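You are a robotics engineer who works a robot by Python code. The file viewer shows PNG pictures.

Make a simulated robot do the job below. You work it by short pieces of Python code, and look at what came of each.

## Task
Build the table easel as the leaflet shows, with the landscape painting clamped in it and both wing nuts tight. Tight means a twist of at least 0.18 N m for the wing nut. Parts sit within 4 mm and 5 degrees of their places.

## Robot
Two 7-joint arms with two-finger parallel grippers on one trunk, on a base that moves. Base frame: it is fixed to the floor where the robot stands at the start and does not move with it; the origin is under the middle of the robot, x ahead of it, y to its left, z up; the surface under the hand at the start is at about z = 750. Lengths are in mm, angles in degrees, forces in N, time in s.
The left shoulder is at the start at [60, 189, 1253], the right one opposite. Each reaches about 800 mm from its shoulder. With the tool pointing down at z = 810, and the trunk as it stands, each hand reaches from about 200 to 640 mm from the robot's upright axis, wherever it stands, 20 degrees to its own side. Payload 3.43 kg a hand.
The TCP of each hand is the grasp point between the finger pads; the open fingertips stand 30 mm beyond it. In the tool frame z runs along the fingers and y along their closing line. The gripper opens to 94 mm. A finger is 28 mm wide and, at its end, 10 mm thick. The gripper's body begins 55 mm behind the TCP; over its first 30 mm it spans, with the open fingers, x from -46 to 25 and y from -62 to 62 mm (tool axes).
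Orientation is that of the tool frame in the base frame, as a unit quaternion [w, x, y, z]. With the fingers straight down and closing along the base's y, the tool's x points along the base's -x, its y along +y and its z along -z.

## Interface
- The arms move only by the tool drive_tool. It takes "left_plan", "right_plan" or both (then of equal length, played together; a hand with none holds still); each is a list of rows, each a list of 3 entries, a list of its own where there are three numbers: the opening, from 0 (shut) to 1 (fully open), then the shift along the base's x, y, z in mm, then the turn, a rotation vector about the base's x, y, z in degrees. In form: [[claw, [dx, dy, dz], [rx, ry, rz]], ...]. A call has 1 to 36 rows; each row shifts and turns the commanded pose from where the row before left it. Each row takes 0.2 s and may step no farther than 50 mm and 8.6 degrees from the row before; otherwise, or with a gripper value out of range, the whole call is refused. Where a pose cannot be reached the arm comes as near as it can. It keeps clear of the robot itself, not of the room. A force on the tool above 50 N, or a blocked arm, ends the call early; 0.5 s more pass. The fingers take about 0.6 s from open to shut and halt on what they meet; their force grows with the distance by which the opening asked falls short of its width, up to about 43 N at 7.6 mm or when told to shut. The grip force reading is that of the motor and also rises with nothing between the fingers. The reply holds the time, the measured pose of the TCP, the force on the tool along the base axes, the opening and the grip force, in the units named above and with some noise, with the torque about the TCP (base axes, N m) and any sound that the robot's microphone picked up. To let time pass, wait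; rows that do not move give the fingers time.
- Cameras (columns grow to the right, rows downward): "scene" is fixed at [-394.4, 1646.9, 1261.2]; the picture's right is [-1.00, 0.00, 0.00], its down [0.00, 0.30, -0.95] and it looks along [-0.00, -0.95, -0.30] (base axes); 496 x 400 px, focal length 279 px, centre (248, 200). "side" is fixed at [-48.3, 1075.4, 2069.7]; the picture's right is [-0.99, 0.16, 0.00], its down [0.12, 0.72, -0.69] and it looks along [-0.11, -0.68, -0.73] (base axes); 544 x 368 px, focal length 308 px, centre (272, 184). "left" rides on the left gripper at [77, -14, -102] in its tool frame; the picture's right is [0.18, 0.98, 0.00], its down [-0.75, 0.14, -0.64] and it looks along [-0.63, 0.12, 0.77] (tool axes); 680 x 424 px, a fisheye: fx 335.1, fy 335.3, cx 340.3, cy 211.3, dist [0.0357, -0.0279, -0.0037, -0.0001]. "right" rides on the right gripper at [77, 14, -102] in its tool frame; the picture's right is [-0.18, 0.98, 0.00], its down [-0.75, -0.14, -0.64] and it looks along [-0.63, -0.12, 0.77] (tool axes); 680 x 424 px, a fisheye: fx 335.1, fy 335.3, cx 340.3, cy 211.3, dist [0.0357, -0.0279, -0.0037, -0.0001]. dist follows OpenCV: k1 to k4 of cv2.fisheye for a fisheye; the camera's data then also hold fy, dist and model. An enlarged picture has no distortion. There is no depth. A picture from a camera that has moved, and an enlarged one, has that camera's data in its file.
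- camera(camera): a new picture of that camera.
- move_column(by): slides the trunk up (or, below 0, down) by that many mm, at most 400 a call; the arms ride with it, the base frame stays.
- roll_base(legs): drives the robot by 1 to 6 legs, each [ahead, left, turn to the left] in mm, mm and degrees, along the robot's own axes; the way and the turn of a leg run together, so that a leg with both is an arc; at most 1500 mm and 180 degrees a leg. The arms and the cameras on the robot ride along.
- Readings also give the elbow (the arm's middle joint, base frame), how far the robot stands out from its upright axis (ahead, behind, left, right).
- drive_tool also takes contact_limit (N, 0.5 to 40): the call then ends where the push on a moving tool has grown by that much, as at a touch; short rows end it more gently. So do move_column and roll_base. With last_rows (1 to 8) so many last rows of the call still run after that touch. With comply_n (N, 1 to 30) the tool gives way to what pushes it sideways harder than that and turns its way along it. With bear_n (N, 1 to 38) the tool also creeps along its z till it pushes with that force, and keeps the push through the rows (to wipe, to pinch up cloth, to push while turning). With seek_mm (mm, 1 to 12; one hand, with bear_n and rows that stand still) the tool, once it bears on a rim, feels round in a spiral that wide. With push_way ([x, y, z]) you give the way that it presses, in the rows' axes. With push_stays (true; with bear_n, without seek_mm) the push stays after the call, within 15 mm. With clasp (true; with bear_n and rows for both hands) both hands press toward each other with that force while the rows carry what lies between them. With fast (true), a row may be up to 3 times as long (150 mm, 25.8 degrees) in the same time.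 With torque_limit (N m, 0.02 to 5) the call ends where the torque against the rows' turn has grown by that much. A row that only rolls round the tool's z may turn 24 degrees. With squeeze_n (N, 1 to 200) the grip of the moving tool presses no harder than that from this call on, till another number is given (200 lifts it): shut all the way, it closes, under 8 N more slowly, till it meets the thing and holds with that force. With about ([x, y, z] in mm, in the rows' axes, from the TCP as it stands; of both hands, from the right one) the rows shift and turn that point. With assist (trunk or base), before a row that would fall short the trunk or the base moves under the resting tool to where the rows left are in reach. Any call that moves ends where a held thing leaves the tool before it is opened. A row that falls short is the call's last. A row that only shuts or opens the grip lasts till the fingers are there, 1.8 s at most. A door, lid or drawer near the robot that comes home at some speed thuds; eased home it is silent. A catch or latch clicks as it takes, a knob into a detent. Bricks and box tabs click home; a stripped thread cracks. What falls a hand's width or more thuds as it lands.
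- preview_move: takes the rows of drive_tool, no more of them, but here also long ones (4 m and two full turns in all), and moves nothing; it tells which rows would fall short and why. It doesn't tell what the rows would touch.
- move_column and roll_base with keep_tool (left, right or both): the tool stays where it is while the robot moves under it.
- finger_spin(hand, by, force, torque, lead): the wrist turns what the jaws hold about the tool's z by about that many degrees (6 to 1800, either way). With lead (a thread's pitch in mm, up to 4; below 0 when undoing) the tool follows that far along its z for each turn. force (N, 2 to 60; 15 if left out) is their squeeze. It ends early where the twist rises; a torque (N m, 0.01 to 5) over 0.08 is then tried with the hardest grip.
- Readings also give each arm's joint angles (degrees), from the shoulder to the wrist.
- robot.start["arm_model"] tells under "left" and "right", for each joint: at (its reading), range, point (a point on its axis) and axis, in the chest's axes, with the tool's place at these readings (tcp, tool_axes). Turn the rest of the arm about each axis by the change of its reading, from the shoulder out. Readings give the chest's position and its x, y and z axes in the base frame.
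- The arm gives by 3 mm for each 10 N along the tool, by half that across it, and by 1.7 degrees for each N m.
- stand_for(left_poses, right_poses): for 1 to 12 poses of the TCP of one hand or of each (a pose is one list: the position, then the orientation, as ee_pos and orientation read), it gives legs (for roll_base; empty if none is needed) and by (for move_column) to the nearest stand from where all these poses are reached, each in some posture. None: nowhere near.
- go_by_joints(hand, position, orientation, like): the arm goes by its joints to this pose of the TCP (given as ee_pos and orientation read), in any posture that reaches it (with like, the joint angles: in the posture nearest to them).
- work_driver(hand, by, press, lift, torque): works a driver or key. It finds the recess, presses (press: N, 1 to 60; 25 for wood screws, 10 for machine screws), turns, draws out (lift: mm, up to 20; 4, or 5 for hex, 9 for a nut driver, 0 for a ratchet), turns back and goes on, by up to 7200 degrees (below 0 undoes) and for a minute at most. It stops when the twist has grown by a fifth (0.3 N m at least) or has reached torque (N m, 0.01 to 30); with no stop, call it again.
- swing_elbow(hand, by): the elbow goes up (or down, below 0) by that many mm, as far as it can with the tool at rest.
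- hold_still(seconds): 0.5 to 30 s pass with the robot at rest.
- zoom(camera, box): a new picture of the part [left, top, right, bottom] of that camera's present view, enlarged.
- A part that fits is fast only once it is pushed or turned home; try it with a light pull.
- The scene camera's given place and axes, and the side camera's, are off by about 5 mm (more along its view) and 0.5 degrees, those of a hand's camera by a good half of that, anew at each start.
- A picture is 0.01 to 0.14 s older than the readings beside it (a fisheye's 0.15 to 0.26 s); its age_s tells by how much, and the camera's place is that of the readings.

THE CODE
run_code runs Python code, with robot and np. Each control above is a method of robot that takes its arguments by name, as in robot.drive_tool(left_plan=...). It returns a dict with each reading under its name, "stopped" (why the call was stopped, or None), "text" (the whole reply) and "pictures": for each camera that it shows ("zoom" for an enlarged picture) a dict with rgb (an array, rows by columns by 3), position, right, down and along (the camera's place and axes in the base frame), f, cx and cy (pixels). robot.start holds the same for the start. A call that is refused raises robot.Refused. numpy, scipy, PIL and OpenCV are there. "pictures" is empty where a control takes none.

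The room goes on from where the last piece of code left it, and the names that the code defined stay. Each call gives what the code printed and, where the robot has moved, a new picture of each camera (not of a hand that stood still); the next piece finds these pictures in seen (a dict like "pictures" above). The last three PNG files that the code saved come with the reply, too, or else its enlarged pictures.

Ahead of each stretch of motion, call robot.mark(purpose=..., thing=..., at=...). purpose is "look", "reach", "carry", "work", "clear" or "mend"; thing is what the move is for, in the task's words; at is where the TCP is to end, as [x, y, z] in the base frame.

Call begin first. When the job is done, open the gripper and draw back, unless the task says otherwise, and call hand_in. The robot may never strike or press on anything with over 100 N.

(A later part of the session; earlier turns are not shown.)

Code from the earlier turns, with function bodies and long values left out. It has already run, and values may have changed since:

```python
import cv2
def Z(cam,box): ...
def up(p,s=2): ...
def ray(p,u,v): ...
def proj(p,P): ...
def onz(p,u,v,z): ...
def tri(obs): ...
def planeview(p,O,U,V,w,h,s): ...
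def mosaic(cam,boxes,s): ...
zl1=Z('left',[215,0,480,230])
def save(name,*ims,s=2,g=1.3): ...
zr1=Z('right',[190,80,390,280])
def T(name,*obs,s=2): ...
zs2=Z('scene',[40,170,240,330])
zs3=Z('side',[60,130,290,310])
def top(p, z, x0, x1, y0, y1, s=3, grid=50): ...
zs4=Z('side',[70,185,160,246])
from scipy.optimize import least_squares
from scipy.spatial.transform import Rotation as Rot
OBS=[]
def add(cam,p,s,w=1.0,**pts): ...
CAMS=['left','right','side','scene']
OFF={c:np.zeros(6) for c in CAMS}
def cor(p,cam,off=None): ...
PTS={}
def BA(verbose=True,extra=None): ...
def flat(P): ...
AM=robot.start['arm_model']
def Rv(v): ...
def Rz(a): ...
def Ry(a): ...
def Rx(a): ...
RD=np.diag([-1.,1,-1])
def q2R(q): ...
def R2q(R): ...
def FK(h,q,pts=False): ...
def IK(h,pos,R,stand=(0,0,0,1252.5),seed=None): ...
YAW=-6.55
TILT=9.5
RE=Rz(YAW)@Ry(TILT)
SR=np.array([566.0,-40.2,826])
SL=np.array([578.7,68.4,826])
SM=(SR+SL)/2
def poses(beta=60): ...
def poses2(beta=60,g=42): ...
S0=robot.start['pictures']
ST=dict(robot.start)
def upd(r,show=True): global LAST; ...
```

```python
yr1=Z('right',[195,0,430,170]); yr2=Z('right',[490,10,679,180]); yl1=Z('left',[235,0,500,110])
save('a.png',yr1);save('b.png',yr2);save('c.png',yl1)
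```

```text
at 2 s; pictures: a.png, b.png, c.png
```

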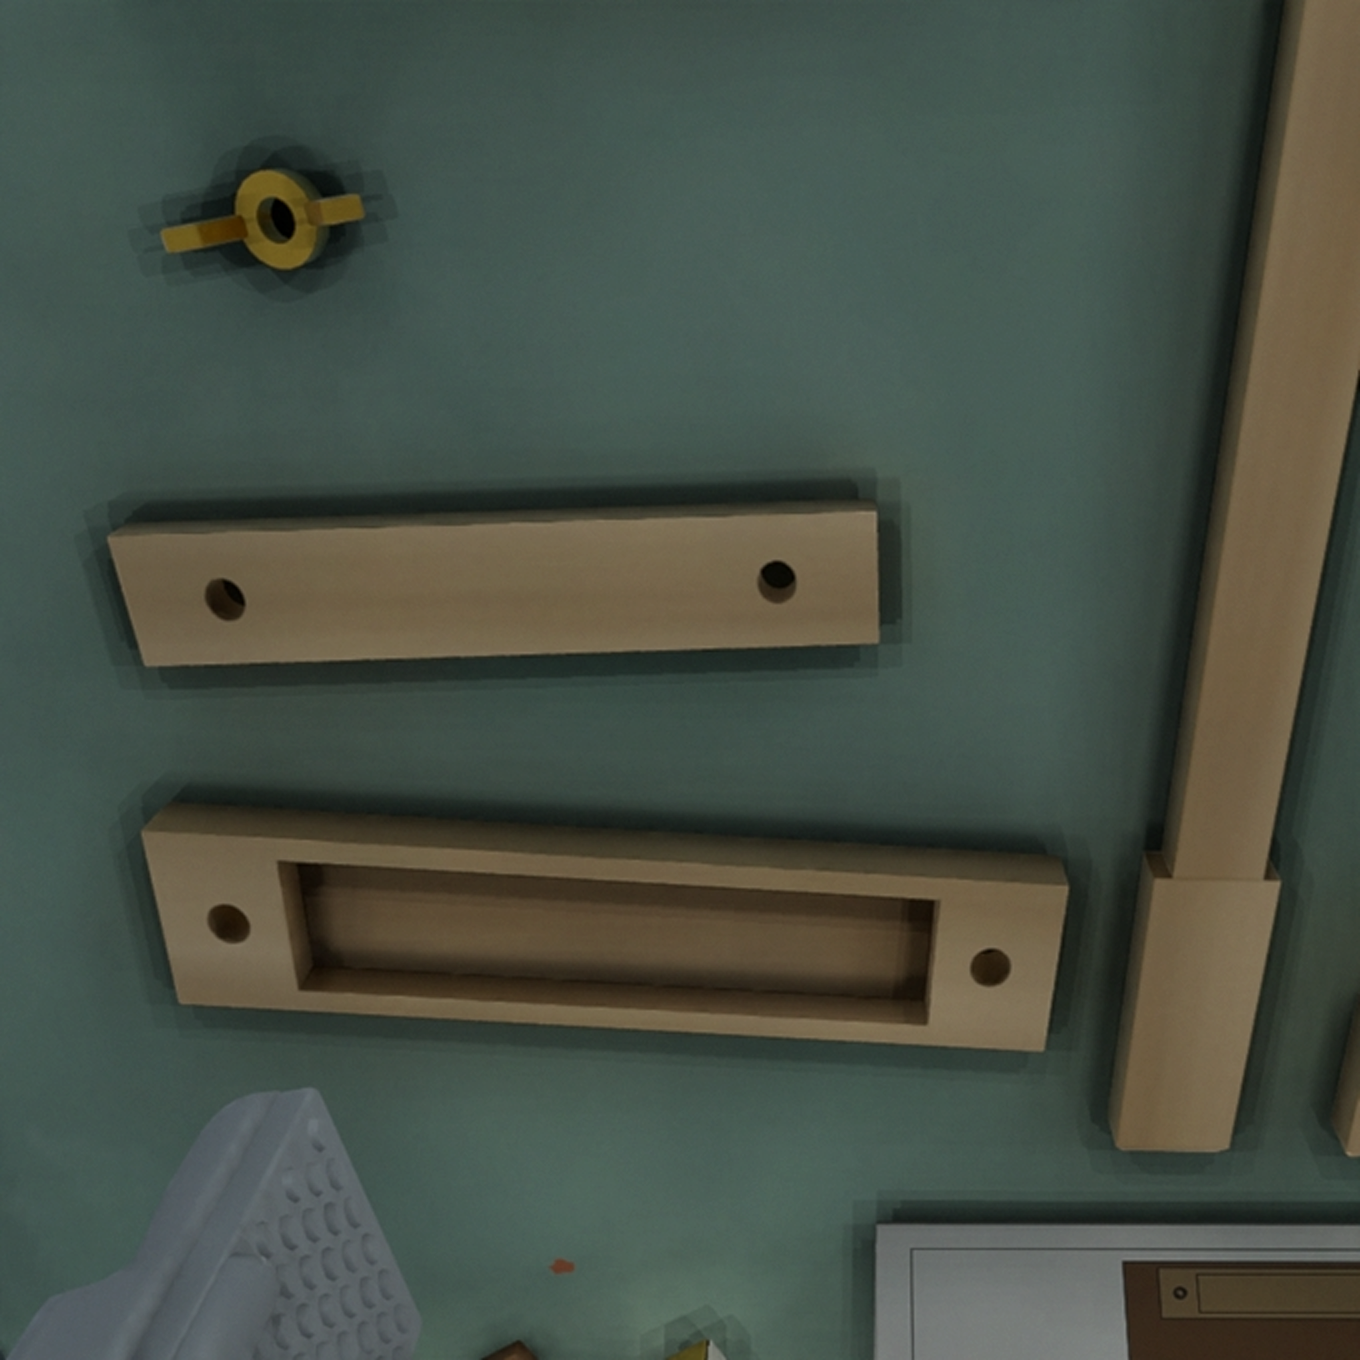

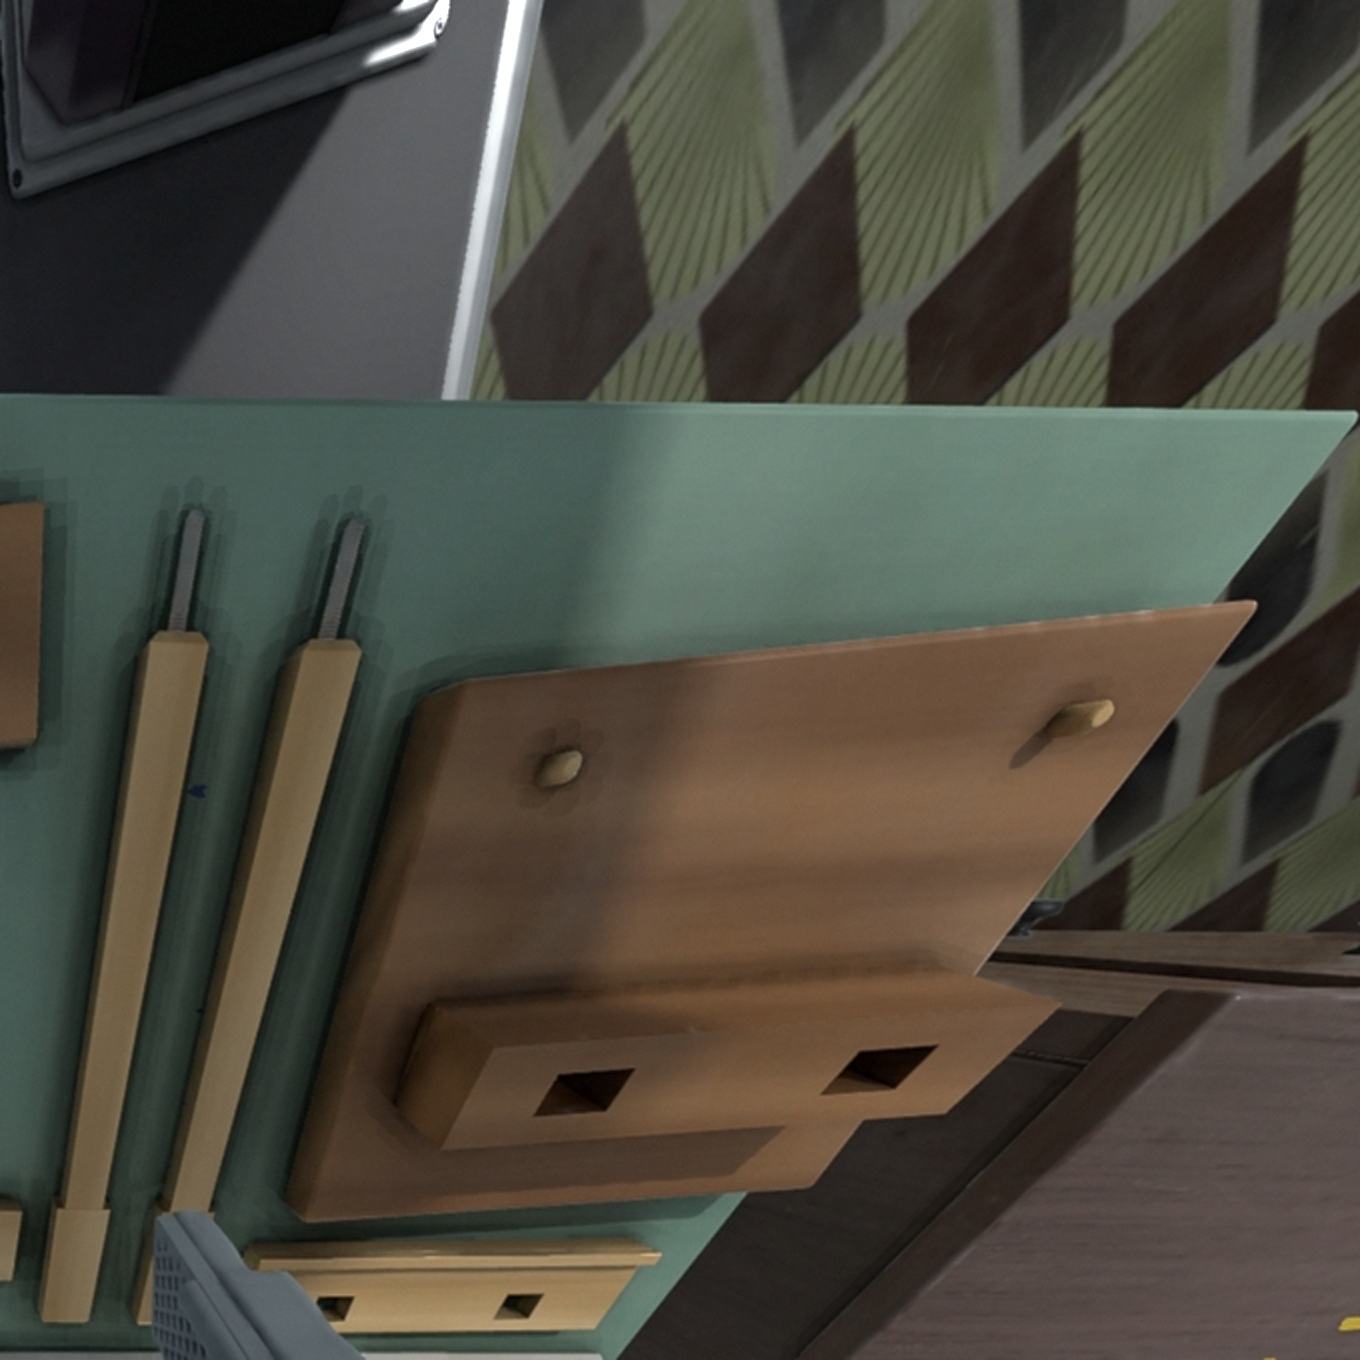

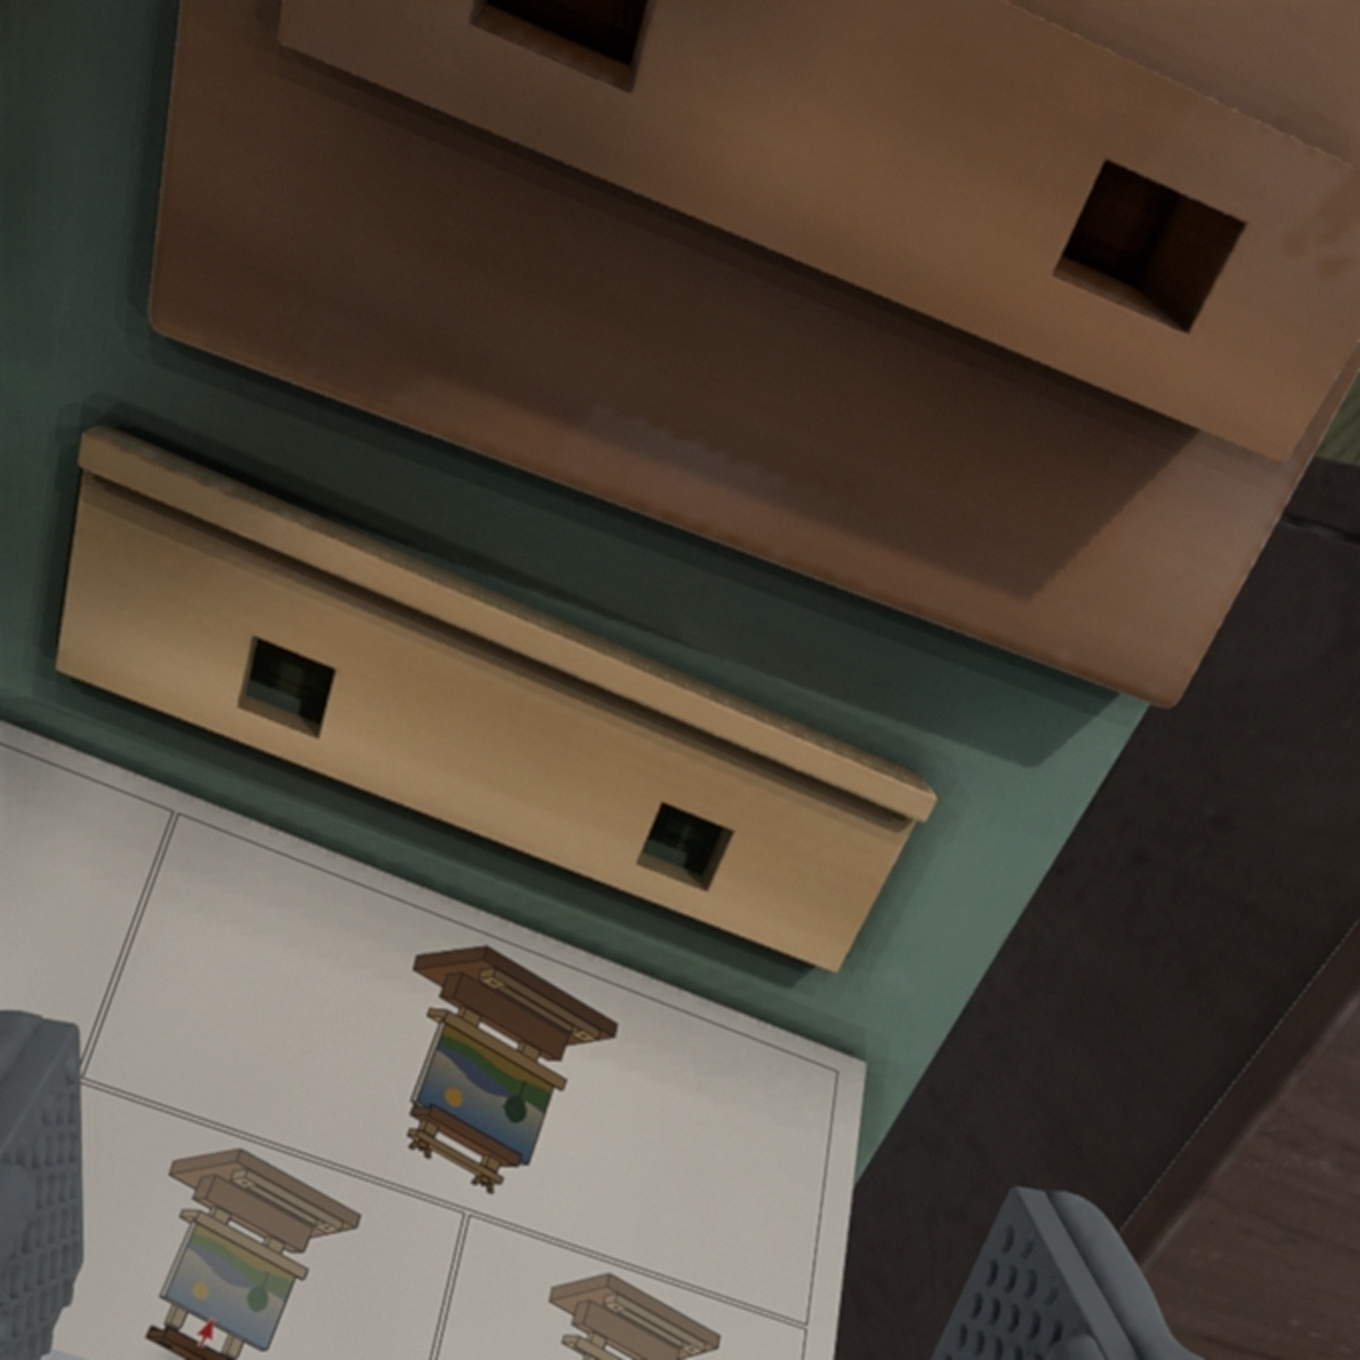

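```python
print(yl1['position']-zl1['position'],yr1['position']-zr1['position'])
add('right',yr1,2,nut1=(276,219),top1=(225,599),top2=(777,582),topFL=(877,511),topBL=(879,643),topBR=(145,666),tray1=(229,923),tray2=(991,967),trayFR=(143,829),trayFL=(1069,885),trayBL=(1044,1051),trayBR=(179,1003),
    u1sR=(1154,877),u1sL=(1280,880),u1fR=(1118,1147),u1fL=(1229,1149),leafBR=(876,1224),pBLF=(708,1342))
add('right',yr2,2,peg1=(570,765),peg2=(1102,713),blkFR=(494,1049),blkBR=(441,1150),blkFL=(1061,1003),blkBL=(946,1113),hRFR=(561,1074),hRFL=(636,1068),hRBL=(606,1111),hRBR=(534,1116),hLFR=(860,1051),hLFL=(939,1044),hLBL=(898,1088),hLBR=(820,1095),
    lipFL=(662,1252),lipBL=(654,1263),ledBL=(598,1329),spot=(197,791),st1=(197,512),st2=(358,520))
add('left',yl1,2,hRBR=(471,24),hRBL=(633,91),blkBR=(278,43),blkBL=(1283,461),blkFL=(1352,164),hLFR=(1106,159),hLFL=(1247,224),hLBL=(1189,332),hLBR=(1053,272),ledBL=(836,972),lipFL=(937,797),lipBL=(924,822),
    lLFR=(662,802),lLFL=(734,831),lLBL=(708,890),lLBR=(637,862),lRFR=(253,636),lRFL=(336,669),lRBL=(320,738),lRBR=(238,706),leafBL=(866,1063),ledBR=(56,669))
add('side',zs4,3,ledBR=(528,323))
BA(extra=flat)
def yawof(a,b): d=PTS[b]-PTS[a]; return round(float(-np.degrees(np.arctan2(d[0],d[1]))),2),round(float(np.linalg.norm(d)),1)
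print(); print(yawof('peg1','peg2'),yawof('blkFR','blkFL'),yawof('blkBR','blkBL'),yawof('tray1','tray2'),yawof('top1','top2'),yawof('ledBR','ledBL'))
```

```text
[211.3 -29.5   0.9] [211.9 -30.8   0.9]
rms mm 0.79 [('left', 'peg2', np.float64(0.9)), ('left', 'blkFR', np.float64(0.7)), ('left', 'hLFR', np.float64(1.0)), ('left', 'ledBL', np.float64(0.9)), ('left', 'lLBL', np.float64(1.1)), ('left', 'lRFL', np.float64(0.7)), ('right', 'peg1', np.float64(0.9)), ('right', 'blkFL', np.float64(0.9)), ('right', 'blkBL', np.float64(0.9)), ('left', 'pBLF', np.float64(0.7)), ('right', 'cLFL', np.float64(0.7)), ('right', 'st1', np.float64(0.9)), ('side', 'blkFR', np.float64(1.2)), ('side', 'hLBR', np.float64(0.7)), ('side', 'hRBR', np.float64(1.9)), ('side', 'u1fR', np.float64(0.8)), ('side', 'pTLF', np.float64(0.7)), ('side', 'clBL', np.float64(1.2)), ('scene', 'blkFR', np.float64(0.8)), ('scene', 'peg1', np.float64(0.7)), ('scene', 'peg2', np.float64(0.9)), ('scene', 'st2', np.float64(0.7)), ('right', 'ledBL', np.float64(1.0)), ('left', 'hRBR', np.float64(0.9)), ('left', 'hRBL', np.float64(1.3)), ('left', 'blkBR', np.float64(0.9)), ('left', 'blkFL', np.float64(15.4)), ('left', 'hLFR', np.float64(0.8)), ('left', 'hLFL', np.float64(0.8)), ('left', 'hLBR', np.float64(0.8)), ('left', 'lipBL', np.float64(0.7)), ('left', 'lLBL', np.float64(0.7))]
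left [-0.7  0.1  0. ] ['-0.55', '-0.35', '-0.05']
right [ 1.2  3.5 -0.9] ['-0.19', '-0.01', '-0.01']
side [ 4.8  3.1 14.2] ['-0.07', '-0.10', '0.06']
scene [ 1.2  5.6 19.5] ['0.25', '-0.22', '0.76']
peg1 [469.4 -60.4 795.9]; peg2 [488.4 106.9 796.1]; blkFR [544.8 -83.7 834.6]; blkBR [583.1 -87.7 828.9]; blkFL [566.7 112.1 834.5]; blkBL [605.3 108.8 828.7]; hRFR [559.5 -54.4 833.7]; hRFL [562.7 -26.8 833.4]; hRBL [578.3 -28.4 830.7]; hRBR [574.9 -56.3 830.6]; hLFR [571.7  53.7 833.3]; hLFL [575.1  81.8 833.1]; hLBL [590.4  80.1 830.7]; hLBR [587.2  51.8 830.5]; ledBL [736.4  72.5 773. ]; lLFR [701.6  13.1 773. ]; lLFL [705.5  33.2 772.3]; lLBL [721.8  30.5 772. ]; lLBR [717.7  10.2 772.5]; lRFR [683.  -94.  773.2]; lRFL [686.4 -73.7 773.2]; lRBL [702.7 -76.  773. ]; lRBR [698.9 -96.9 772.8]; lipFL [686.2  81.  777.9]; lipBL [692.4  79.8 778.3]; leafBL [765.1  92.5 763. ]; tray1 [ 575.  -442.1  775.3]; tray2 [ 615.5 -278.1  775.7]; trayFL [ 599.8 -258.9  775.4]; trayBR [ 590.7 -461.4  775.3]; trayBL [ 639.  -268.7  775.6]; pTLF [ 711.  -366.6  914.2]; pTLB [ 724.9 -361.8  914.6]; pTRF [ 779.3 -552.2  915.6]; pTRB [ 793.8 -548.1  915.5]; pBLF [ 713.4 -368.4  767.6]; pBLB [ 729.2 -366.2  764.1]; leafBR [ 687.4 -317.   763.3]; trayFR [ 551.9 -451.1  775.4]; top1 [ 514.1 -416.8  769.3]; top2 [ 531.1 -308.9  769.3]; topFL [ 522.6 -287.2  768.7]; topBL [ 545.7 -291.1  768.9]; topBR [ 522.9 -438.4  768.8]; clFR [ 358.5 -387.7  777.1]; clFL [ 378.7 -229.8  777.3]; clBL [ 428.2 -236.6  777.5]; clBR [ 408.6 -394.9  777.2]; nut1 [ 458.6 -382.9  766. ]; cRFR [ 384.9 -377.   777.5]; cRFL [ 387.6 -356.   777.8]; cRBL [ 404.  -358.   778.3]; cRBR [ 401.4 -379.2  778.4]; cLFR [ 399.2 -268.3  777.3]; cLFL [ 402.1 -247.5  777.4]; cLBL [ 418.  -249.5  778.5]; cLBR [ 415.3 -270.3  778.6]; nut2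 [ 428.1 -452.1  770.3]; u1sR [ 602.6 -240.3  773.7]; u1sL [ 607.9 -213.4  773.9]; u1fR [ 668.4 -253.8  774.1]; u1fL [ 674.1 -226.9  774.1]; u2sR [ 614.7 -186.   773.6]; spot [ 452.8 -173.4  756.7]; u2sL [ 618.5 -159.2  774.2]; st1 [ 386.2 -180.4  764.1]; st2 [ 397.4 -129.8  764.8]; ledBR [ 698.9 -140.7  773.9]; 
(-6.48, 168.4) (-6.38, 197.0) (-6.45, 197.7) (-13.86, 168.9) (-8.96, 109.2) (-9.98, 216.5)
at 2 s; pictures: none, as the robot has not moved
```

```python
OBS[:]=[o for o in OBS if not(o[1] is yl1 and o[2]=='blkFL') and not (o[0]=='side' and o[2] in('hRBR','blkFR'))]
VOFF={}
def vkey(p): return tuple(np.round(p['position'],1))+tuple(np.round(p['along'],4))
def C(p,cam): return cor(p,cam,OFF[cam]+VOFF.get(vkey(p),0))
def BA(verbose=True,extra=None,sv=(0.4,0.06)):
    from scipy.sparse import lil_matrix
    cnt={}
    for o in OBS: cnt.setdefault(o[2],set()).add(vkey(o[1]))
    names=[n for n in cnt if len(cnt[n])>1]; idx={n:i for i,n in enumerate(names)}
    ob=[o for o in OBS if o[2] in idx]
    X0=[tri([(C(o[1],o[0]),o[3],o[4]) for o in ob if o[2]==n])[0] for n in names]
    groups={}
    for o in ob: groups.setdefault(id(o[1]),[]).append(o)
    views=list(dict.fromkeys(vkey(o[1]) for o in ob if o[0] in('left','right'))); nv=len(views); o0=24+6*nv
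    sig={'left':[2]*3+[.25]*3,'right':[2]*3+[.25]*3,'side':[4,4,10,.4,.4,.4],'scene':[4,4,10,.4,.4,.4]}
    G=[(g[0][0],g[0][1],views.index(vkey(g[0][1])) if g[0][0] in('left','right') else None,[idx[o[2]] for o in g],np.array([[o[3],o[4]] for o in g]),np.array([o[5] for o in g])) for g in groups.values()]
    def f(x):
        off={c:x[6*i:6*i+6] for i,c in enumerate(CAMS)}; V=x[24:o0].reshape(-1,6); P=x[o0:].reshape(-1,3); r=[]
        for cam,p,vi,ii,uv,w in G:
            q=cor(p,cam,off[cam]+(0 if vi is None else V[vi])); Pg=P[ii]
            dist=(Pg-q['position'])@q['along']
            r.append(((proj(q,Pg)-uv)*(dist/q['f']*w)[:,None]/0.3).ravel())
        r+= [off[c]/sig[c] for c in CAMS]+[(V/np.array([sv[0]]*3+[sv[1]]*3)).ravel()]
        if extra: r.append(np.array(extra({n:P[i] for n,i in idx.items()})))
        return np.concatenate(r)
    s=least_squares(f,np.concatenate([OFF[c] for c in CAMS]+[VOFF.get(v,np.zeros(6)) for v in views]+X0),loss='soft_l1',f_scale=2.5,max_nfev=15)
    for i,c in enumerate(CAMS): OFF[c]=s.x[6*i:6*i+6]
    for i,v in enumerate(views): VOFF[v]=s.x[24+6*i:30+6*i]
    for n,i in idx.items(): PTS[n]=s.x[o0+3*i:o0+3+3*i]
    r=f(s.x); k=0; bad=[]
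    for g in groups.values():
        for o in g:
            e=np.hypot(r[k],r[k+1])*0.3/o[5]; k+=2
            if e>0.7: bad.append((o[0],o[2],round(float(e),1)))
    print('rms mm',round(float(np.sqrt(np.mean(r[:k]**2))*0.3),2),bad)
    for c in CAMS: print(c,np.round(OFF[c][:3],1),['%.2f'%a for a in OFF[c][3:]])
    for v in views: print('  view',np.array(v[:3]),np.round(VOFF[v][:3],1),['%.2f'%a for a in VOFF[v][3:]])
    if verbose:
        for n in names: print(n,PTS[n],end='; ')
    print()
BA(extra=flat,sv=(0.5,0.15))
print(yawof('peg1','peg2'),yawof('blkFR','blkFL'),yawof('blkBR','blkBL'),yawof('tray1','tray2'),yawof('top1','top2'),yawof('ledBR','ledBL'))
```

```text
rms mm 0.26 [('right', 'peg1', 0.7), ('right', 'st1', 1.1), ('right', 'st2', 0.9), ('side', 'pTLF', 0.8), ('side', 'clBL', 1.0), ('side', 'clFL', 0.8), ('scene', 'clFL', 0.7), ('scene', 'peg1', 0.8), ('scene', 'peg2', 0.9), ('right', 'blkFR', 0.9), ('right', 'ledBL', 0.9), ('left', 'ledBL', 0.8)]
left [-0.5 -1.1 -0.4] ['-0.16', '-0.19', '-0.08']
right [ 1.5  1.5 -1. ] ['0.07', '0.01', '0.00']
side [ 0.4  0.7 15.2] ['-0.07', '0.11', '-0.14']
scene [-1.4  2.5 22.4] ['0.30', '-0.09', '0.45']
  view [ 390.8  -10.6 1159.1] [ 0.1 -0.1 -0.7] ['-0.10', '-0.06', '0.11']
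  view [ 241.2 -249.8 1110.7] [ 0.   0.4 -0.3] ['-0.06', '-0.01', '-0.00']
  view [ 453.1 -280.6 1111.6] [ 0.1 -0.3  0.2] ['0.08', '0.02', '0.00']
  view [ 602.1  -40.1 1160. ] [-0.2  0.   0.6] ['0.04', '-0.01', '-0.15']
peg1 [465.9 -60.1 795.8]; peg2 [484.8 106.8 796.1]; blkFR [540.9 -83.  833.7]; blkBR [579.6 -87.4 828.1]; blkFL [563.3 112.5 833.9]; blkBL [601.6 108.7 828.1]; hRFR [555.9 -54.  833.2]; hRFL [559.  -26.5 832.8]; hRBL [574.7 -28.1 830. ]; hRBR [571.6 -56.  830.1]; hLFR [568.1  53.6 832.8]; hLFL [571.4  81.7 832.6]; hLBL [586.7  80.  830.1]; hLBR [583.6  51.8 829.9]; ledBL [732.   72.7 771.8]; lLFR [697.6  13.2 771.8]; lLFL [701.4  33.3 771.1]; lLBL [717.7  30.6 770.7]; lLBR [713.6  10.4 771.2]; lRFR [679.4 -94.  771.5]; lRFL [682.7 -73.7 771.6]; lRBL [699.  -75.9 771.4]; lRBR [695.3 -96.9 771. ]; lipFL [682.   81.1 776.9]; lipBL [688.1  79.8 777.3]; leafBL [760.7  92.6 761.7]; tray1 [ 570.6 -439.9  775.2]; tray2 [ 611.1 -276.8  775.4]; trayFL [ 595.4 -257.6  775.2]; trayBR [ 586.2 -459.1  775.2]; trayBL [ 634.4 -267.3  775.2]; pTLF [ 707.4 -365.5  912.7]; pTLB [ 721.2 -360.8  913. ]; pTRF [ 775.3 -550.3  913.8]; pTRB [ 789.7 -546.1  913.6]; pBLF [ 708.3 -366.5  766.8]; pBLB [ 724.9 -365.1  762.5]; leafBR [ 682.6 -315.3  762.7]; trayFR [ 547.6 -448.8  775.4]; top1 [ 510.  -414.7  769.6]; top2 [ 527.  -307.4  769.4]; topFL [ 518.6 -285.9  768.8]; topBL [ 541.6 -289.8  768.9]; topBR [ 518.8 -436.2  769.1]; clFR [ 354.9 -385.9  778. ]; clFL [ 375.1 -228.9  778.2]; clBL [ 424.5 -235.6  778.2]; clBR [ 404.9 -392.9  778.1]; nut1 [ 454.7 -381.   766.6]; cRFR [ 381.2 -375.   778.8]; cRFL [ 383.9 -354.2  779. ]; cRBL [ 400.3 -356.2  779.3]; cRBR [ 397.7 -377.3  779.6]; cLFR [ 395.6 -267.1  778.2]; cLFL [ 398.5 -246.5  778.1]; cLBL [ 414.4 -248.5  779.1]; cLBR [ 411.7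 -269.1  779.4]; nut2 [ 424.2 -449.8  771.1]; u1sR [ 598.4 -239.3  773.1]; u1sL [ 603.7 -212.4  773.4]; u1fR [ 663.7 -252.5  773.5]; u1fL [ 669.5 -225.7  773.5]; u2sR [ 610.7 -185.2  772.9]; spot [ 449.  -172.7  757. ]; u2sL [ 614.4 -158.5  773.8]; st1 [ 382.7 -179.6  764.7]; st2 [ 393.9 -129.2  765.3]; ledBR [ 695.7 -141.2  771.5]; 
(-6.48, 167.9) (-6.52, 196.7) (-6.39, 197.3) (-13.92, 168.1) (-9.02, 108.6) (-9.65, 217.0)
at 2 s; pictures: none, as the robot has not moved
```

```python
zs2b=Z('scene',[40,170,240,330])
def match(pa,pb,u,v,h=14,sr=(-90,-50,-8,8)):
    A=cv2.cvtColor(pa['rgb'],cv2.COLOR_RGB2GRAY).astype(np.float32);B=cv2.cvtColor(pb['rgb'],cv2.COLOR_RGB2GRAY).astype(np.float32)
    t=A[v-h:v+h,u-h:u+h]; s=B[v-h+sr[2]:v+h+sr[3],u-h+sr[0]:u+h+sr[1]]
    m=cv2.matchTemplate(s,t,cv2.TM_CCOEFF_NORMED); _,mx,_,(i,j)=cv2.minMaxLoc(m)
    di=(m[j,i-1]-m[j,i+1])/(2*(m[j,i-1]-2*m[j,i]+m[j,i+1])); dj=(m[j-1,i]-m[j+1,i])/(2*(m[j-1,i]-2*m[j,i]+m[j+1,i]))
    return u+sr[0]+i+di,v+sr[2]+j+dj,mx
def ony(p,u,v,y): d=ray(p,u,v); return p['position']+d*(y-p['position'][1])/d[1]
for (u,v,y) in [(355,331,170),(402,72,60),(410,232,60)]:
    u2,v2,mx=match(zs2,zs2b,u,v,sr=(-110,-60,-14,8)); print(u2,v2,mx,ony(zs2,u,v,y),ony(zs2b,u2,v2,y-30)-ony(zs2,u,v,y))
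save('a.png',zs2,zs2b,s=2,g=1.6)
```

```text
273.41788 323.97424 0.9901542663574219 [  6.5 170.  113.3] [216.2 -30.   -1.1]
312.95953 68.81996 0.8577776551246643 [-128.2   60.   765.8] [221.6 -30.   -1. ]
328.11343 234.12714 0.8836206793785095 [-127.2   60.   332. ] [221.2 -30.  -23.4]
at 2 s; pictures: a.png
```

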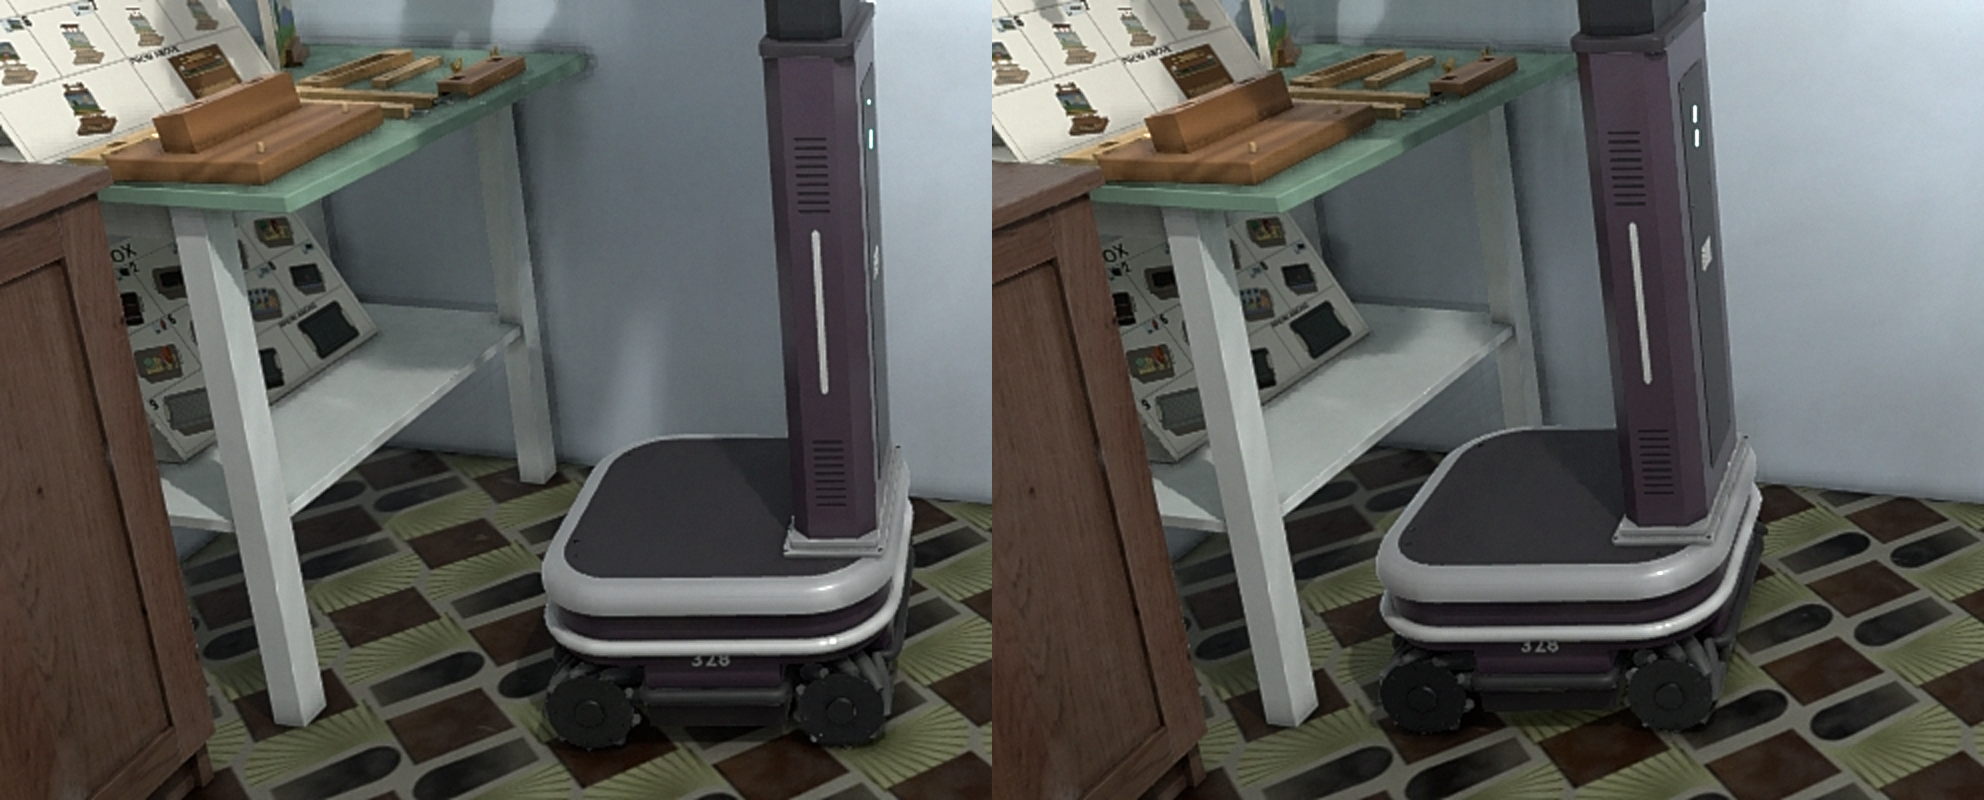

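```python
START={vkey(zl1),vkey(zr1)}
SOFF=np.zeros(3)
def wshift(q,s):
    R=Rz(s[2]); q=dict(q); q['position']=R@q['position']+[s[0],s[1],0]
    for k in('right','down','along'): q[k]=R@q[k]
    return q
def C(p,cam):
    q=cor(p,cam,OFF[cam]+VOFF.get(vkey(p),0))
    return wshift(q,SOFF) if (cam in('side','scene') or vkey(p) in START) else q
def BA(verbose=True,extra=None,sv=(0.4,0.08)):
    cnt={}
    for o in OBS: cnt.setdefault(o[2],set()).add(vkey(o[1]))
    names=[n for n in cnt if len(cnt[n])>1]; idx={n:i for i,n in enumerate(names)}
    ob=[o for o in OBS if o[2] in idx]
    X0=[tri([(C(o[1],o[0]),o[3],o[4]) for o in ob if o[2]==n])[0] for n in names]
    groups={}
    for o in ob: groups.setdefault(id(o[1]),[]).append(o)
    views=list(dict.fromkeys(vkey(o[1]) for o in ob if o[0] in('left','right'))); nv=len(views); o0=27+6*nv
    sig={'left':[2]*3+[.25]*3,'right':[2]*3+[.25]*3,'side':[4,4,10,.4,.4,.4],'scene':[4,4,10,.4,.4,.4]}
    G=[(g[0][0],g[0][1],views.index(vkey(g[0][1])) if g[0][0] in('left','right') else None,[idx[o[2]] for o in g],np.array([[o[3],o[4]] for o in g]),np.array([o[5] for o in g]),g[0][0] in('side','scene') or vkey(g[0][1]) in START) for g in groups.values()]
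    def f(x):
        off={c:x[6*i:6*i+6] for i,c in enumerate(CAMS)}; V=x[27:o0].reshape(-1,6); P=x[o0:].reshape(-1,3); r=[]
        for cam,p,vi,ii,uv,w,st in G:
            q=cor(p,cam,off[cam]+(0 if vi is None else V[vi])); Pg=P[ii]
            if st: q=wshift(q,x[24:27])
            dist=(Pg-q['position'])@q['along']
            r.append(((proj(q,Pg)-uv)*(dist/q['f']*w)[:,None]/0.3).ravel())
        r+= [off[c]/sig[c] for c in CAMS]+[(V/np.array([sv[0]]*3+[sv[1]]*3)).ravel(),x[24:27]/[5,4,.4]]
        if extra: r.append(np.array(extra({n:P[i] for n,i in idx.items()})))
        return np.concatenate(r)
    s=least_squares(f,np.concatenate([OFF[c] for c in CAMS]+[SOFF]+[VOFF.get(v,np.zeros(6)) for v in views]+X0),loss='soft_l1',f_scale=2.5,max_nfev=15)
    for i,c in enumerate(CAMS): OFF[c]=s.x[6*i:6*i+6]
    SOFF[:]=s.x[24:27]
    for i,v in enumerate(views): VOFF[v]=s.x[27+6*i:33+6*i]
    for n,i in idx.items(): PTS[n]=s.x[o0+3*i:o0+3+3*i]
    r=f(s.x); k=0; bad=[]
    for g in groups.values():
        for o in g:
            e=np.hypot(r[k],r[k+1])*0.3/o[5]; k+=2
            if e>0.8: bad.append((o[0],o[2],round(float(e),1)))
    print('rms mm',round(float(np.sqrt(np.mean(r[:k]**2))*0.3),2),bad); print('stand',['%.2f'%a for a in SOFF])
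    for c in CAMS: print(c,np.round(OFF[c][:3],1),['%.2f'%a for a in OFF[c][3:]])
    for v in views: print('  view',np.array(v[:3]),np.round(VOFF[v][:3],1),['%.2f'%a for a in VOFF[v][3:]])
    if verbose:
        for n in names:
            if verbose is True or any(n.startswith(v) for v in verbose): print(n,PTS[n],end='; ')
    print()
BA(extra=flat)
print(yawof('peg1','peg2'),yawof('blkFR','blkFL'),yawof('blkBR','blkBL'),yawof('tray1','tray2'),yawof('top1','top2'),yawof('ledBR','ledBL'))
```

```text
rms mm 0.26 [('right', 'st1', 1.1), ('right', 'st2', 0.9), ('side', 'clBL', 1.1), ('side', 'clFL', 0.8), ('scene', 'peg2', 0.9), ('right', 'blkFR', 0.9), ('right', 'ledBL', 0.9)]
stand ['-0.81', '0.68', '-0.04']
left [-0.6 -0.5 -0.2] ['-0.23', '-0.24', '-0.05']
right [ 1.1  1.6 -0.9] ['0.04', '-0.01', '0.03']
side [ 1.7  1.2 10.6] ['-0.08', '0.11', '-0.11']
scene [-0.3  3.9 17.1] ['0.30', '-0.08', '0.48']
  view [ 390.8  -10.6 1159.1] [ 0.2  0.1 -0.5] ['-0.06', '-0.03', '0.09']
  view [ 241.2 -249.8 1110.7] [-0.   0.5 -0.1] ['-0.07', '-0.00', '-0.02']
  view [ 453.1 -280.6 1111.6] [ 0.1 -0.4  0.1] ['0.08', '0.00', '0.02']
  view [ 602.1  -40.1 1160. ] [-0.2 -0.1  0.5] ['0.04', '0.00', '-0.10']
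peg1 [466.2 -59.8 794.9]; peg2 [485.4 107.6 795.1]; blkFR [541.5 -82.9 832.9]; blkBR [580.3 -87.3 827.4]; blkFL [564.1 113.2 833.1]; blkBL [602.5 109.3 827.3]; hRFR [556.5 -53.8 832.4]; hRFL [559.7 -26.2 832.1]; hRBL [575.4 -27.9 829.3]; hRBR [572.3 -55.8 829.3]; hLFR [568.9  54.1 832. ]; hLFL [572.3  82.3 831.8]; hLBL [587.6  80.6 829.4]; hLBR [584.4  52.3 829.2]; ledBL [733.4  73.1 771. ]; lLFR [698.8  13.5 770.9]; lLFL [702.7  33.6 770.2]; lLBL [719.1  30.8 769.8]; lLBR [714.9  10.6 770.3]; lRFR [680.4 -94.1 770.6]; lRFL [683.8 -73.7 770.7]; lRBL [700.2 -76.  770.5]; lRBR [696.4 -97.  770.1]; lipFL [683.2  81.6 776. ]; lipBL [689.4  80.3 776.5]; leafBL [762.2  93.  760.8]; tray1 [ 571.  -441.1  774.3]; tray2 [ 611.7 -277.4  774.5]; trayFL [ 596.  -258.2  774.3]; trayBR [ 586.6 -460.3  774.3]; trayBL [ 635.1 -267.9  774.3]; pTLF [ 708.2 -366.6  912.2]; pTLB [ 722.  -361.8  912.6]; pTRF [ 776.1 -552.   913.3]; pTRB [ 790.6 -547.9  913.1]; pBLF [ 709.2 -367.5  765.9]; pBLB [ 725.8 -366.2  761.6]; leafBR [ 683.4 -316.1  761.8]; trayFR [ 547.9 -449.9  774.4]; top1 [ 510.1 -415.7  768.6]; top2 [ 527.3 -308.   768.4]; topFL [ 518.9 -286.5  767.8]; topBL [ 541.9 -290.4  767.9]; topBR [ 518.9 -437.2  768.1]; clFR [ 354.6 -386.6  777. ]; clFL [ 375.  -229.1  777.1]; clBL [ 424.5 -235.8  777.2]; clBR [ 404.7 -393.7  777.1]; nut1 [ 454.7 -381.8  765.6]; cRFR [ 381.  -375.7  777.7]; cRFL [ 383.7 -354.8  778. ]; cRBL [ 400.1 -356.9  778.3]; cRBR [ 397.5 -378.   778.5]; cLFR [ 395.5 -267.5  777.1]; cLFL [ 398.5 -246.8  777.1]; cLBL [ 414.4 -248.8  778.1]; cLBR [ 411.6 -269.5  778.4]; nut2 [ 424.  -450.8  770. ]; u1sR [ 599.  -239.8  772.2]; u1sL [ 604.3 -212.8  772.5]; u1fR [ 664.5 -253.1  772.6]; u1fL [ 670.3 -226.2  772.6]; u2sR [ 611.4 -185.5  771.9]; spot [ 449.2 -172.7  756. ];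 u2sL [ 615.2 -158.8  772.8]; st1 [ 382.7 -179.7  763.7]; st2 [ 394.  -129.1  764.2]; ledBR [ 696.6 -141.5  770.6]; 
(-6.55, 168.5) (-6.58, 197.4) (-6.46, 197.9) (-13.98, 168.7) (-9.08, 109.0) (-9.73, 217.7)
at 2 s; pictures: none, as the robot has not moved
```

```python
la=Z('side',[0,215,110,320]); lb=Z('right',[590,200,679,420]); lc=Z('scene',[0,110,110,230])
save('a.png',la,lc,s=1.6,g=1.6); save('b.png',lb,g=1.6)
```

```text
at 2 s; pictures: a.png, b.png
```

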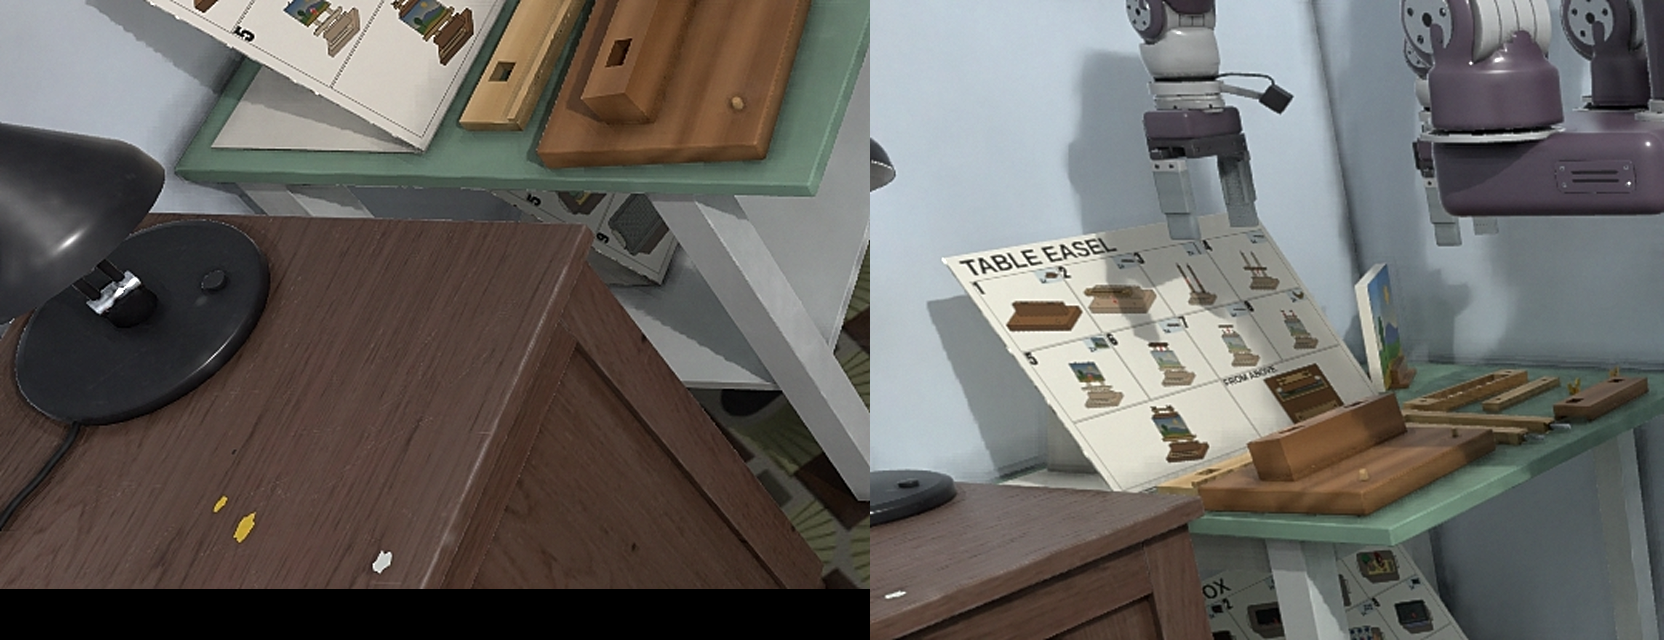

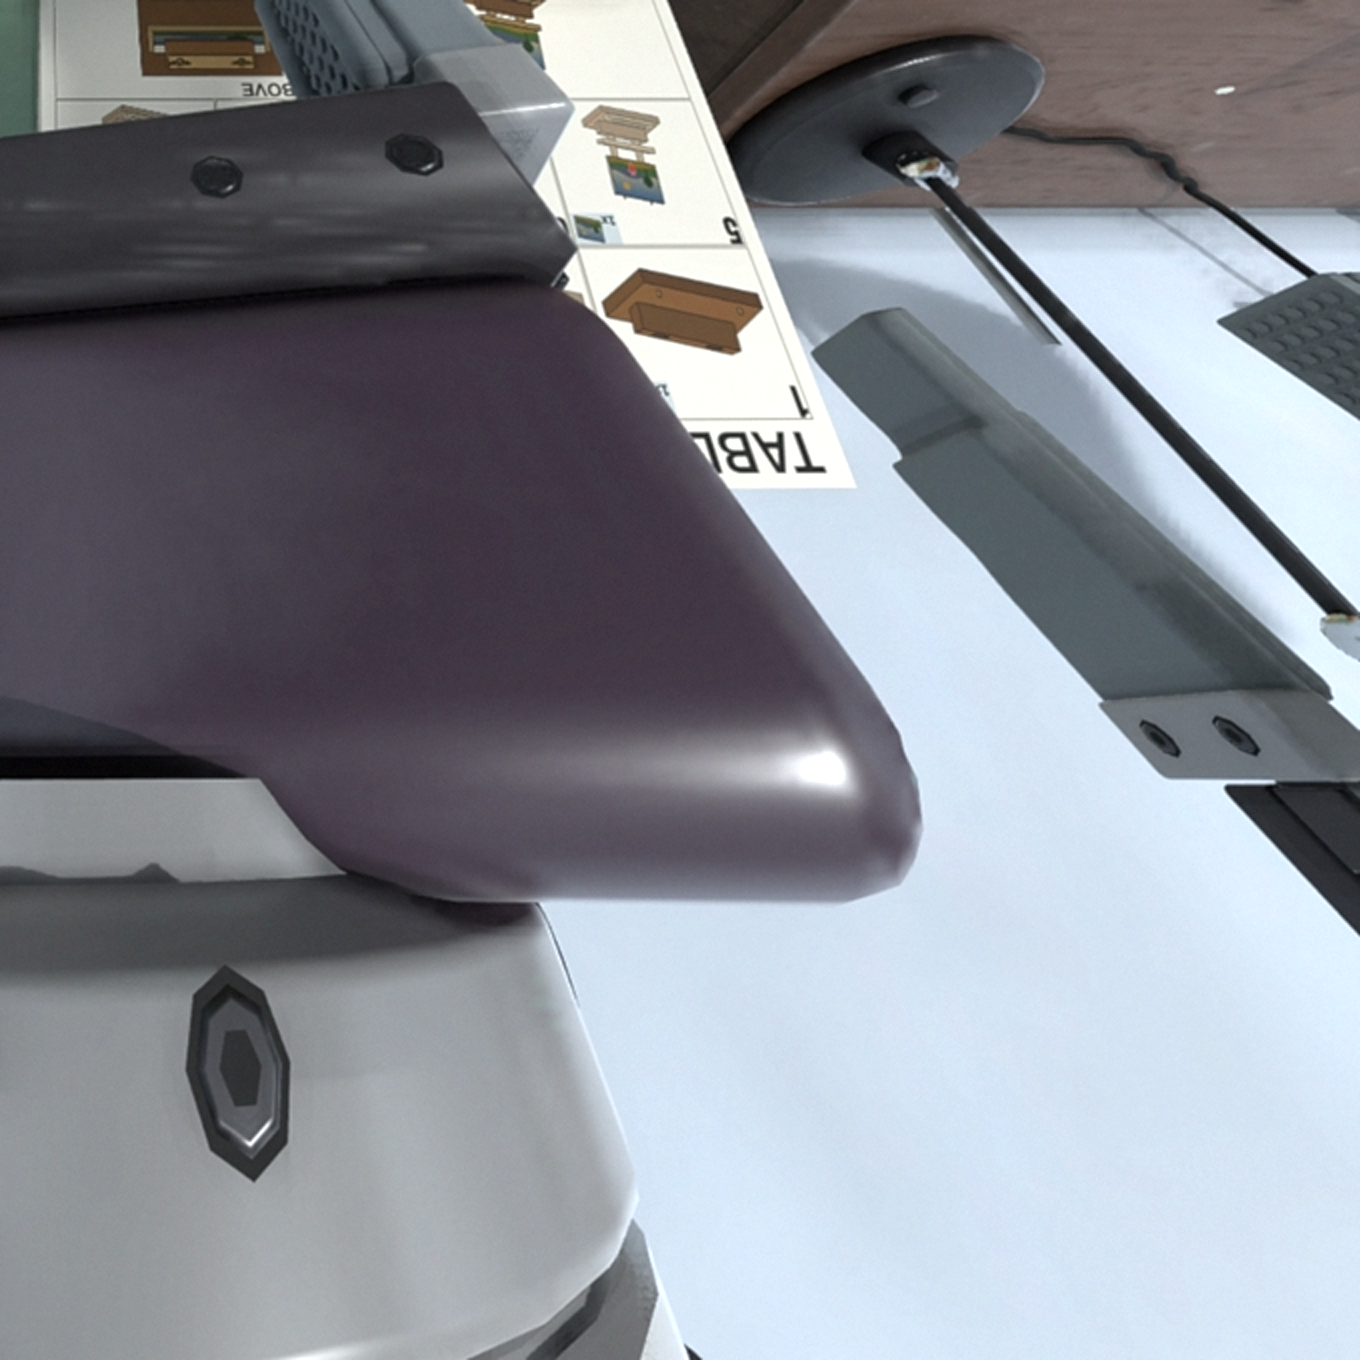

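```python
print('lamp',tri([(la,163/1.6,175/1.6),(lc,25/1.6,170/1.6)]))
from scipy.spatial.transform import Slerp
GRIP={'left':1.0,'right':1.0}
def pose(h): return np.array(ST[h+'_ee_pos'],float),q2R(ST[h+'_orientation'])
def ang(A,B): return np.degrees(Rot.from_matrix(B@A.T).magnitude())
def path(h,wps,v=38,w=7.5,smooth=2.0,N=None,start=None,g0=None):
    p0,R0=pose(h) if start is None else start
    P=[p0];Rs=[R0];G=[GRIP[h] if g0 is None else g0];Tt=[0]
    for wp in wps:
        p=P[-1] if wp[0] is None else np.array(wp[0],float); R=Rs[-1] if wp[1] is None else wp[1]
        g=G[-1] if len(wp)<3 or wp[2] is None else wp[2]; vv=wp[3] if len(wp)>3 else v
        Tt.append(Tt[-1]+max(np.linalg.norm(p-P[-1])/vv,ang(Rs[-1],R)/w,1e-3)); P.append(p);Rs.append(R);G.append(g)
    P=np.array(P);Tt=np.array(Tt);sl=Slerp(Tt,Rot.from_matrix(np.array(Rs)))
    tot=Tt[-1]+smooth; n=max(1,int(np.ceil(tot))); n=n if N is None else max(n,N)
    rows=[];pp,Rp=p0,R0
    for k in range(1,n+1):
        ts=np.clip(k*tot/n-np.linspace(0,smooth,15),0,Tt[-1])
        p=np.stack([np.interp(ts,Tt,P[:,i]) for i in range(3)],1).mean(0); R=sl(ts).mean().as_matrix()
        g=float(np.clip(np.interp(ts,Tt,G).mean(),0,1))
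        rows.append([round(g,4),[float(a) for a in p-pp],[float(a) for a in np.degrees(Rot.from_matrix(R@Rp.T).as_rotvec())]]); pp,Rp=p,R
    return rows
def drive(show=True,**kw):
    r=robot.drive_tool(**kw)
    for h in('left','right'):
        if kw.get(h+'_plan'): GRIP[h]=kw[h+'_plan'][-1][0]
    return upd(r,show)
def still(h,n,g=None): return [[GRIP[h] if g is None else g,[0,0,0],[0,0,0]] for _ in range(n)]
def prev(**kw): print(robot.preview_move(**kw)['text'])
def stand():
    c=ST['chest position']; return (c[0],c[1],0,c[2])
RW=Rz(-76)@Ry(-32)@RD; PW=np.array([495,320,1160])-RW@[77,-14,-102]
print(PW,IK('left',PW,RW,stand(),ST['left_joint angles']))
TC=(PTS['tray1']+PTS['tray2'])/2; RT=Rz(-13.9-90)@RD
rp=path('right',[([TC[0],TC[1],850],RT,0.68)])
lp=path('left',[(PW,RW)],N=len(rp)); rp=path('right',[([TC[0],TC[1],850],RT,0.68)],N=len(lp))
print(len(rp),len(lp)); prev(left_plan=lp,right_plan=rp)
```

```text
lamp (array([ 703.1,  355.8, 1127.7]), [0.08756504176594594, 0.08756504176597663])
[ 537.5  207.6 1114.3] (array([  32.9,   11.2,   21.8,  123.6,   45.3,   44.7, -147.6]), 0.0007116126248832279)
16 16
every row is in reach
at 2 s; pictures: scene, side
```

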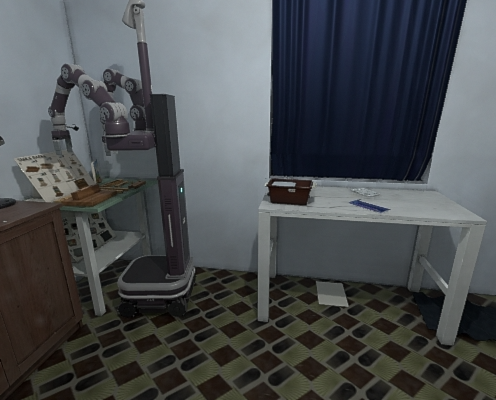

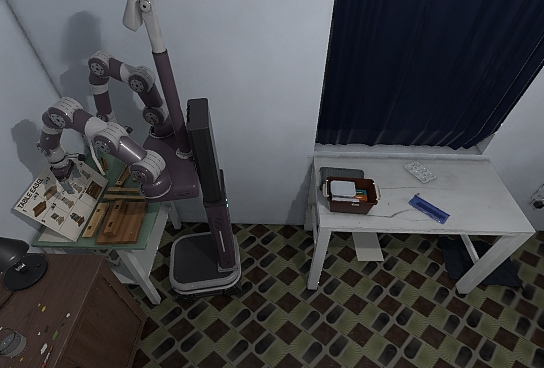

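```python
robot.mark(purpose='reach',thing='brush tray',at=[float(TC[0]),float(TC[1]),850])
r=drive(left_plan=lp,right_plan=rp)
```

```text
time: 6.6
left_ee_pos: [535.5, 207.4, 1114.6]
left_orientation: [0.218, 0.591, 0.758, -0.171]
left_contact_force: [-0.4, 0.4, -0.6]
left_torque: [-0.03, -0.04, 0.03]
left_opening: 93.8
left_grasp_force: 0.2
left_joint angles: [33.4, 0.0, 39.1, 113.5, 42.6, 48.0, -144.1]
right_ee_pos: [589.5, -358.3, 849.8]
right_orientation: [-0.002, 0.787, 0.617, 0.001]
right_contact_force: [0.4, -0.5, 0.4]
right_torque: [-0.02, -0.01, -0.05]
right_opening: 63.9
right_grasp_force: 0.1
right_joint angles: [23.8, 46.8, 46.2, 78.6, 1.2, 8.5, 78.8]
left joints allow a turn about the tool's z of: [30.0, -320.0]
right joints allow a turn about the tool's z of: [90.0, -250.0]
robot x, y, heading: [211.4, -29.7, -0.1]
chest position: [214.1, -30.6, 1253.1]
at 7 s; pictures: scene, right, left, side
```

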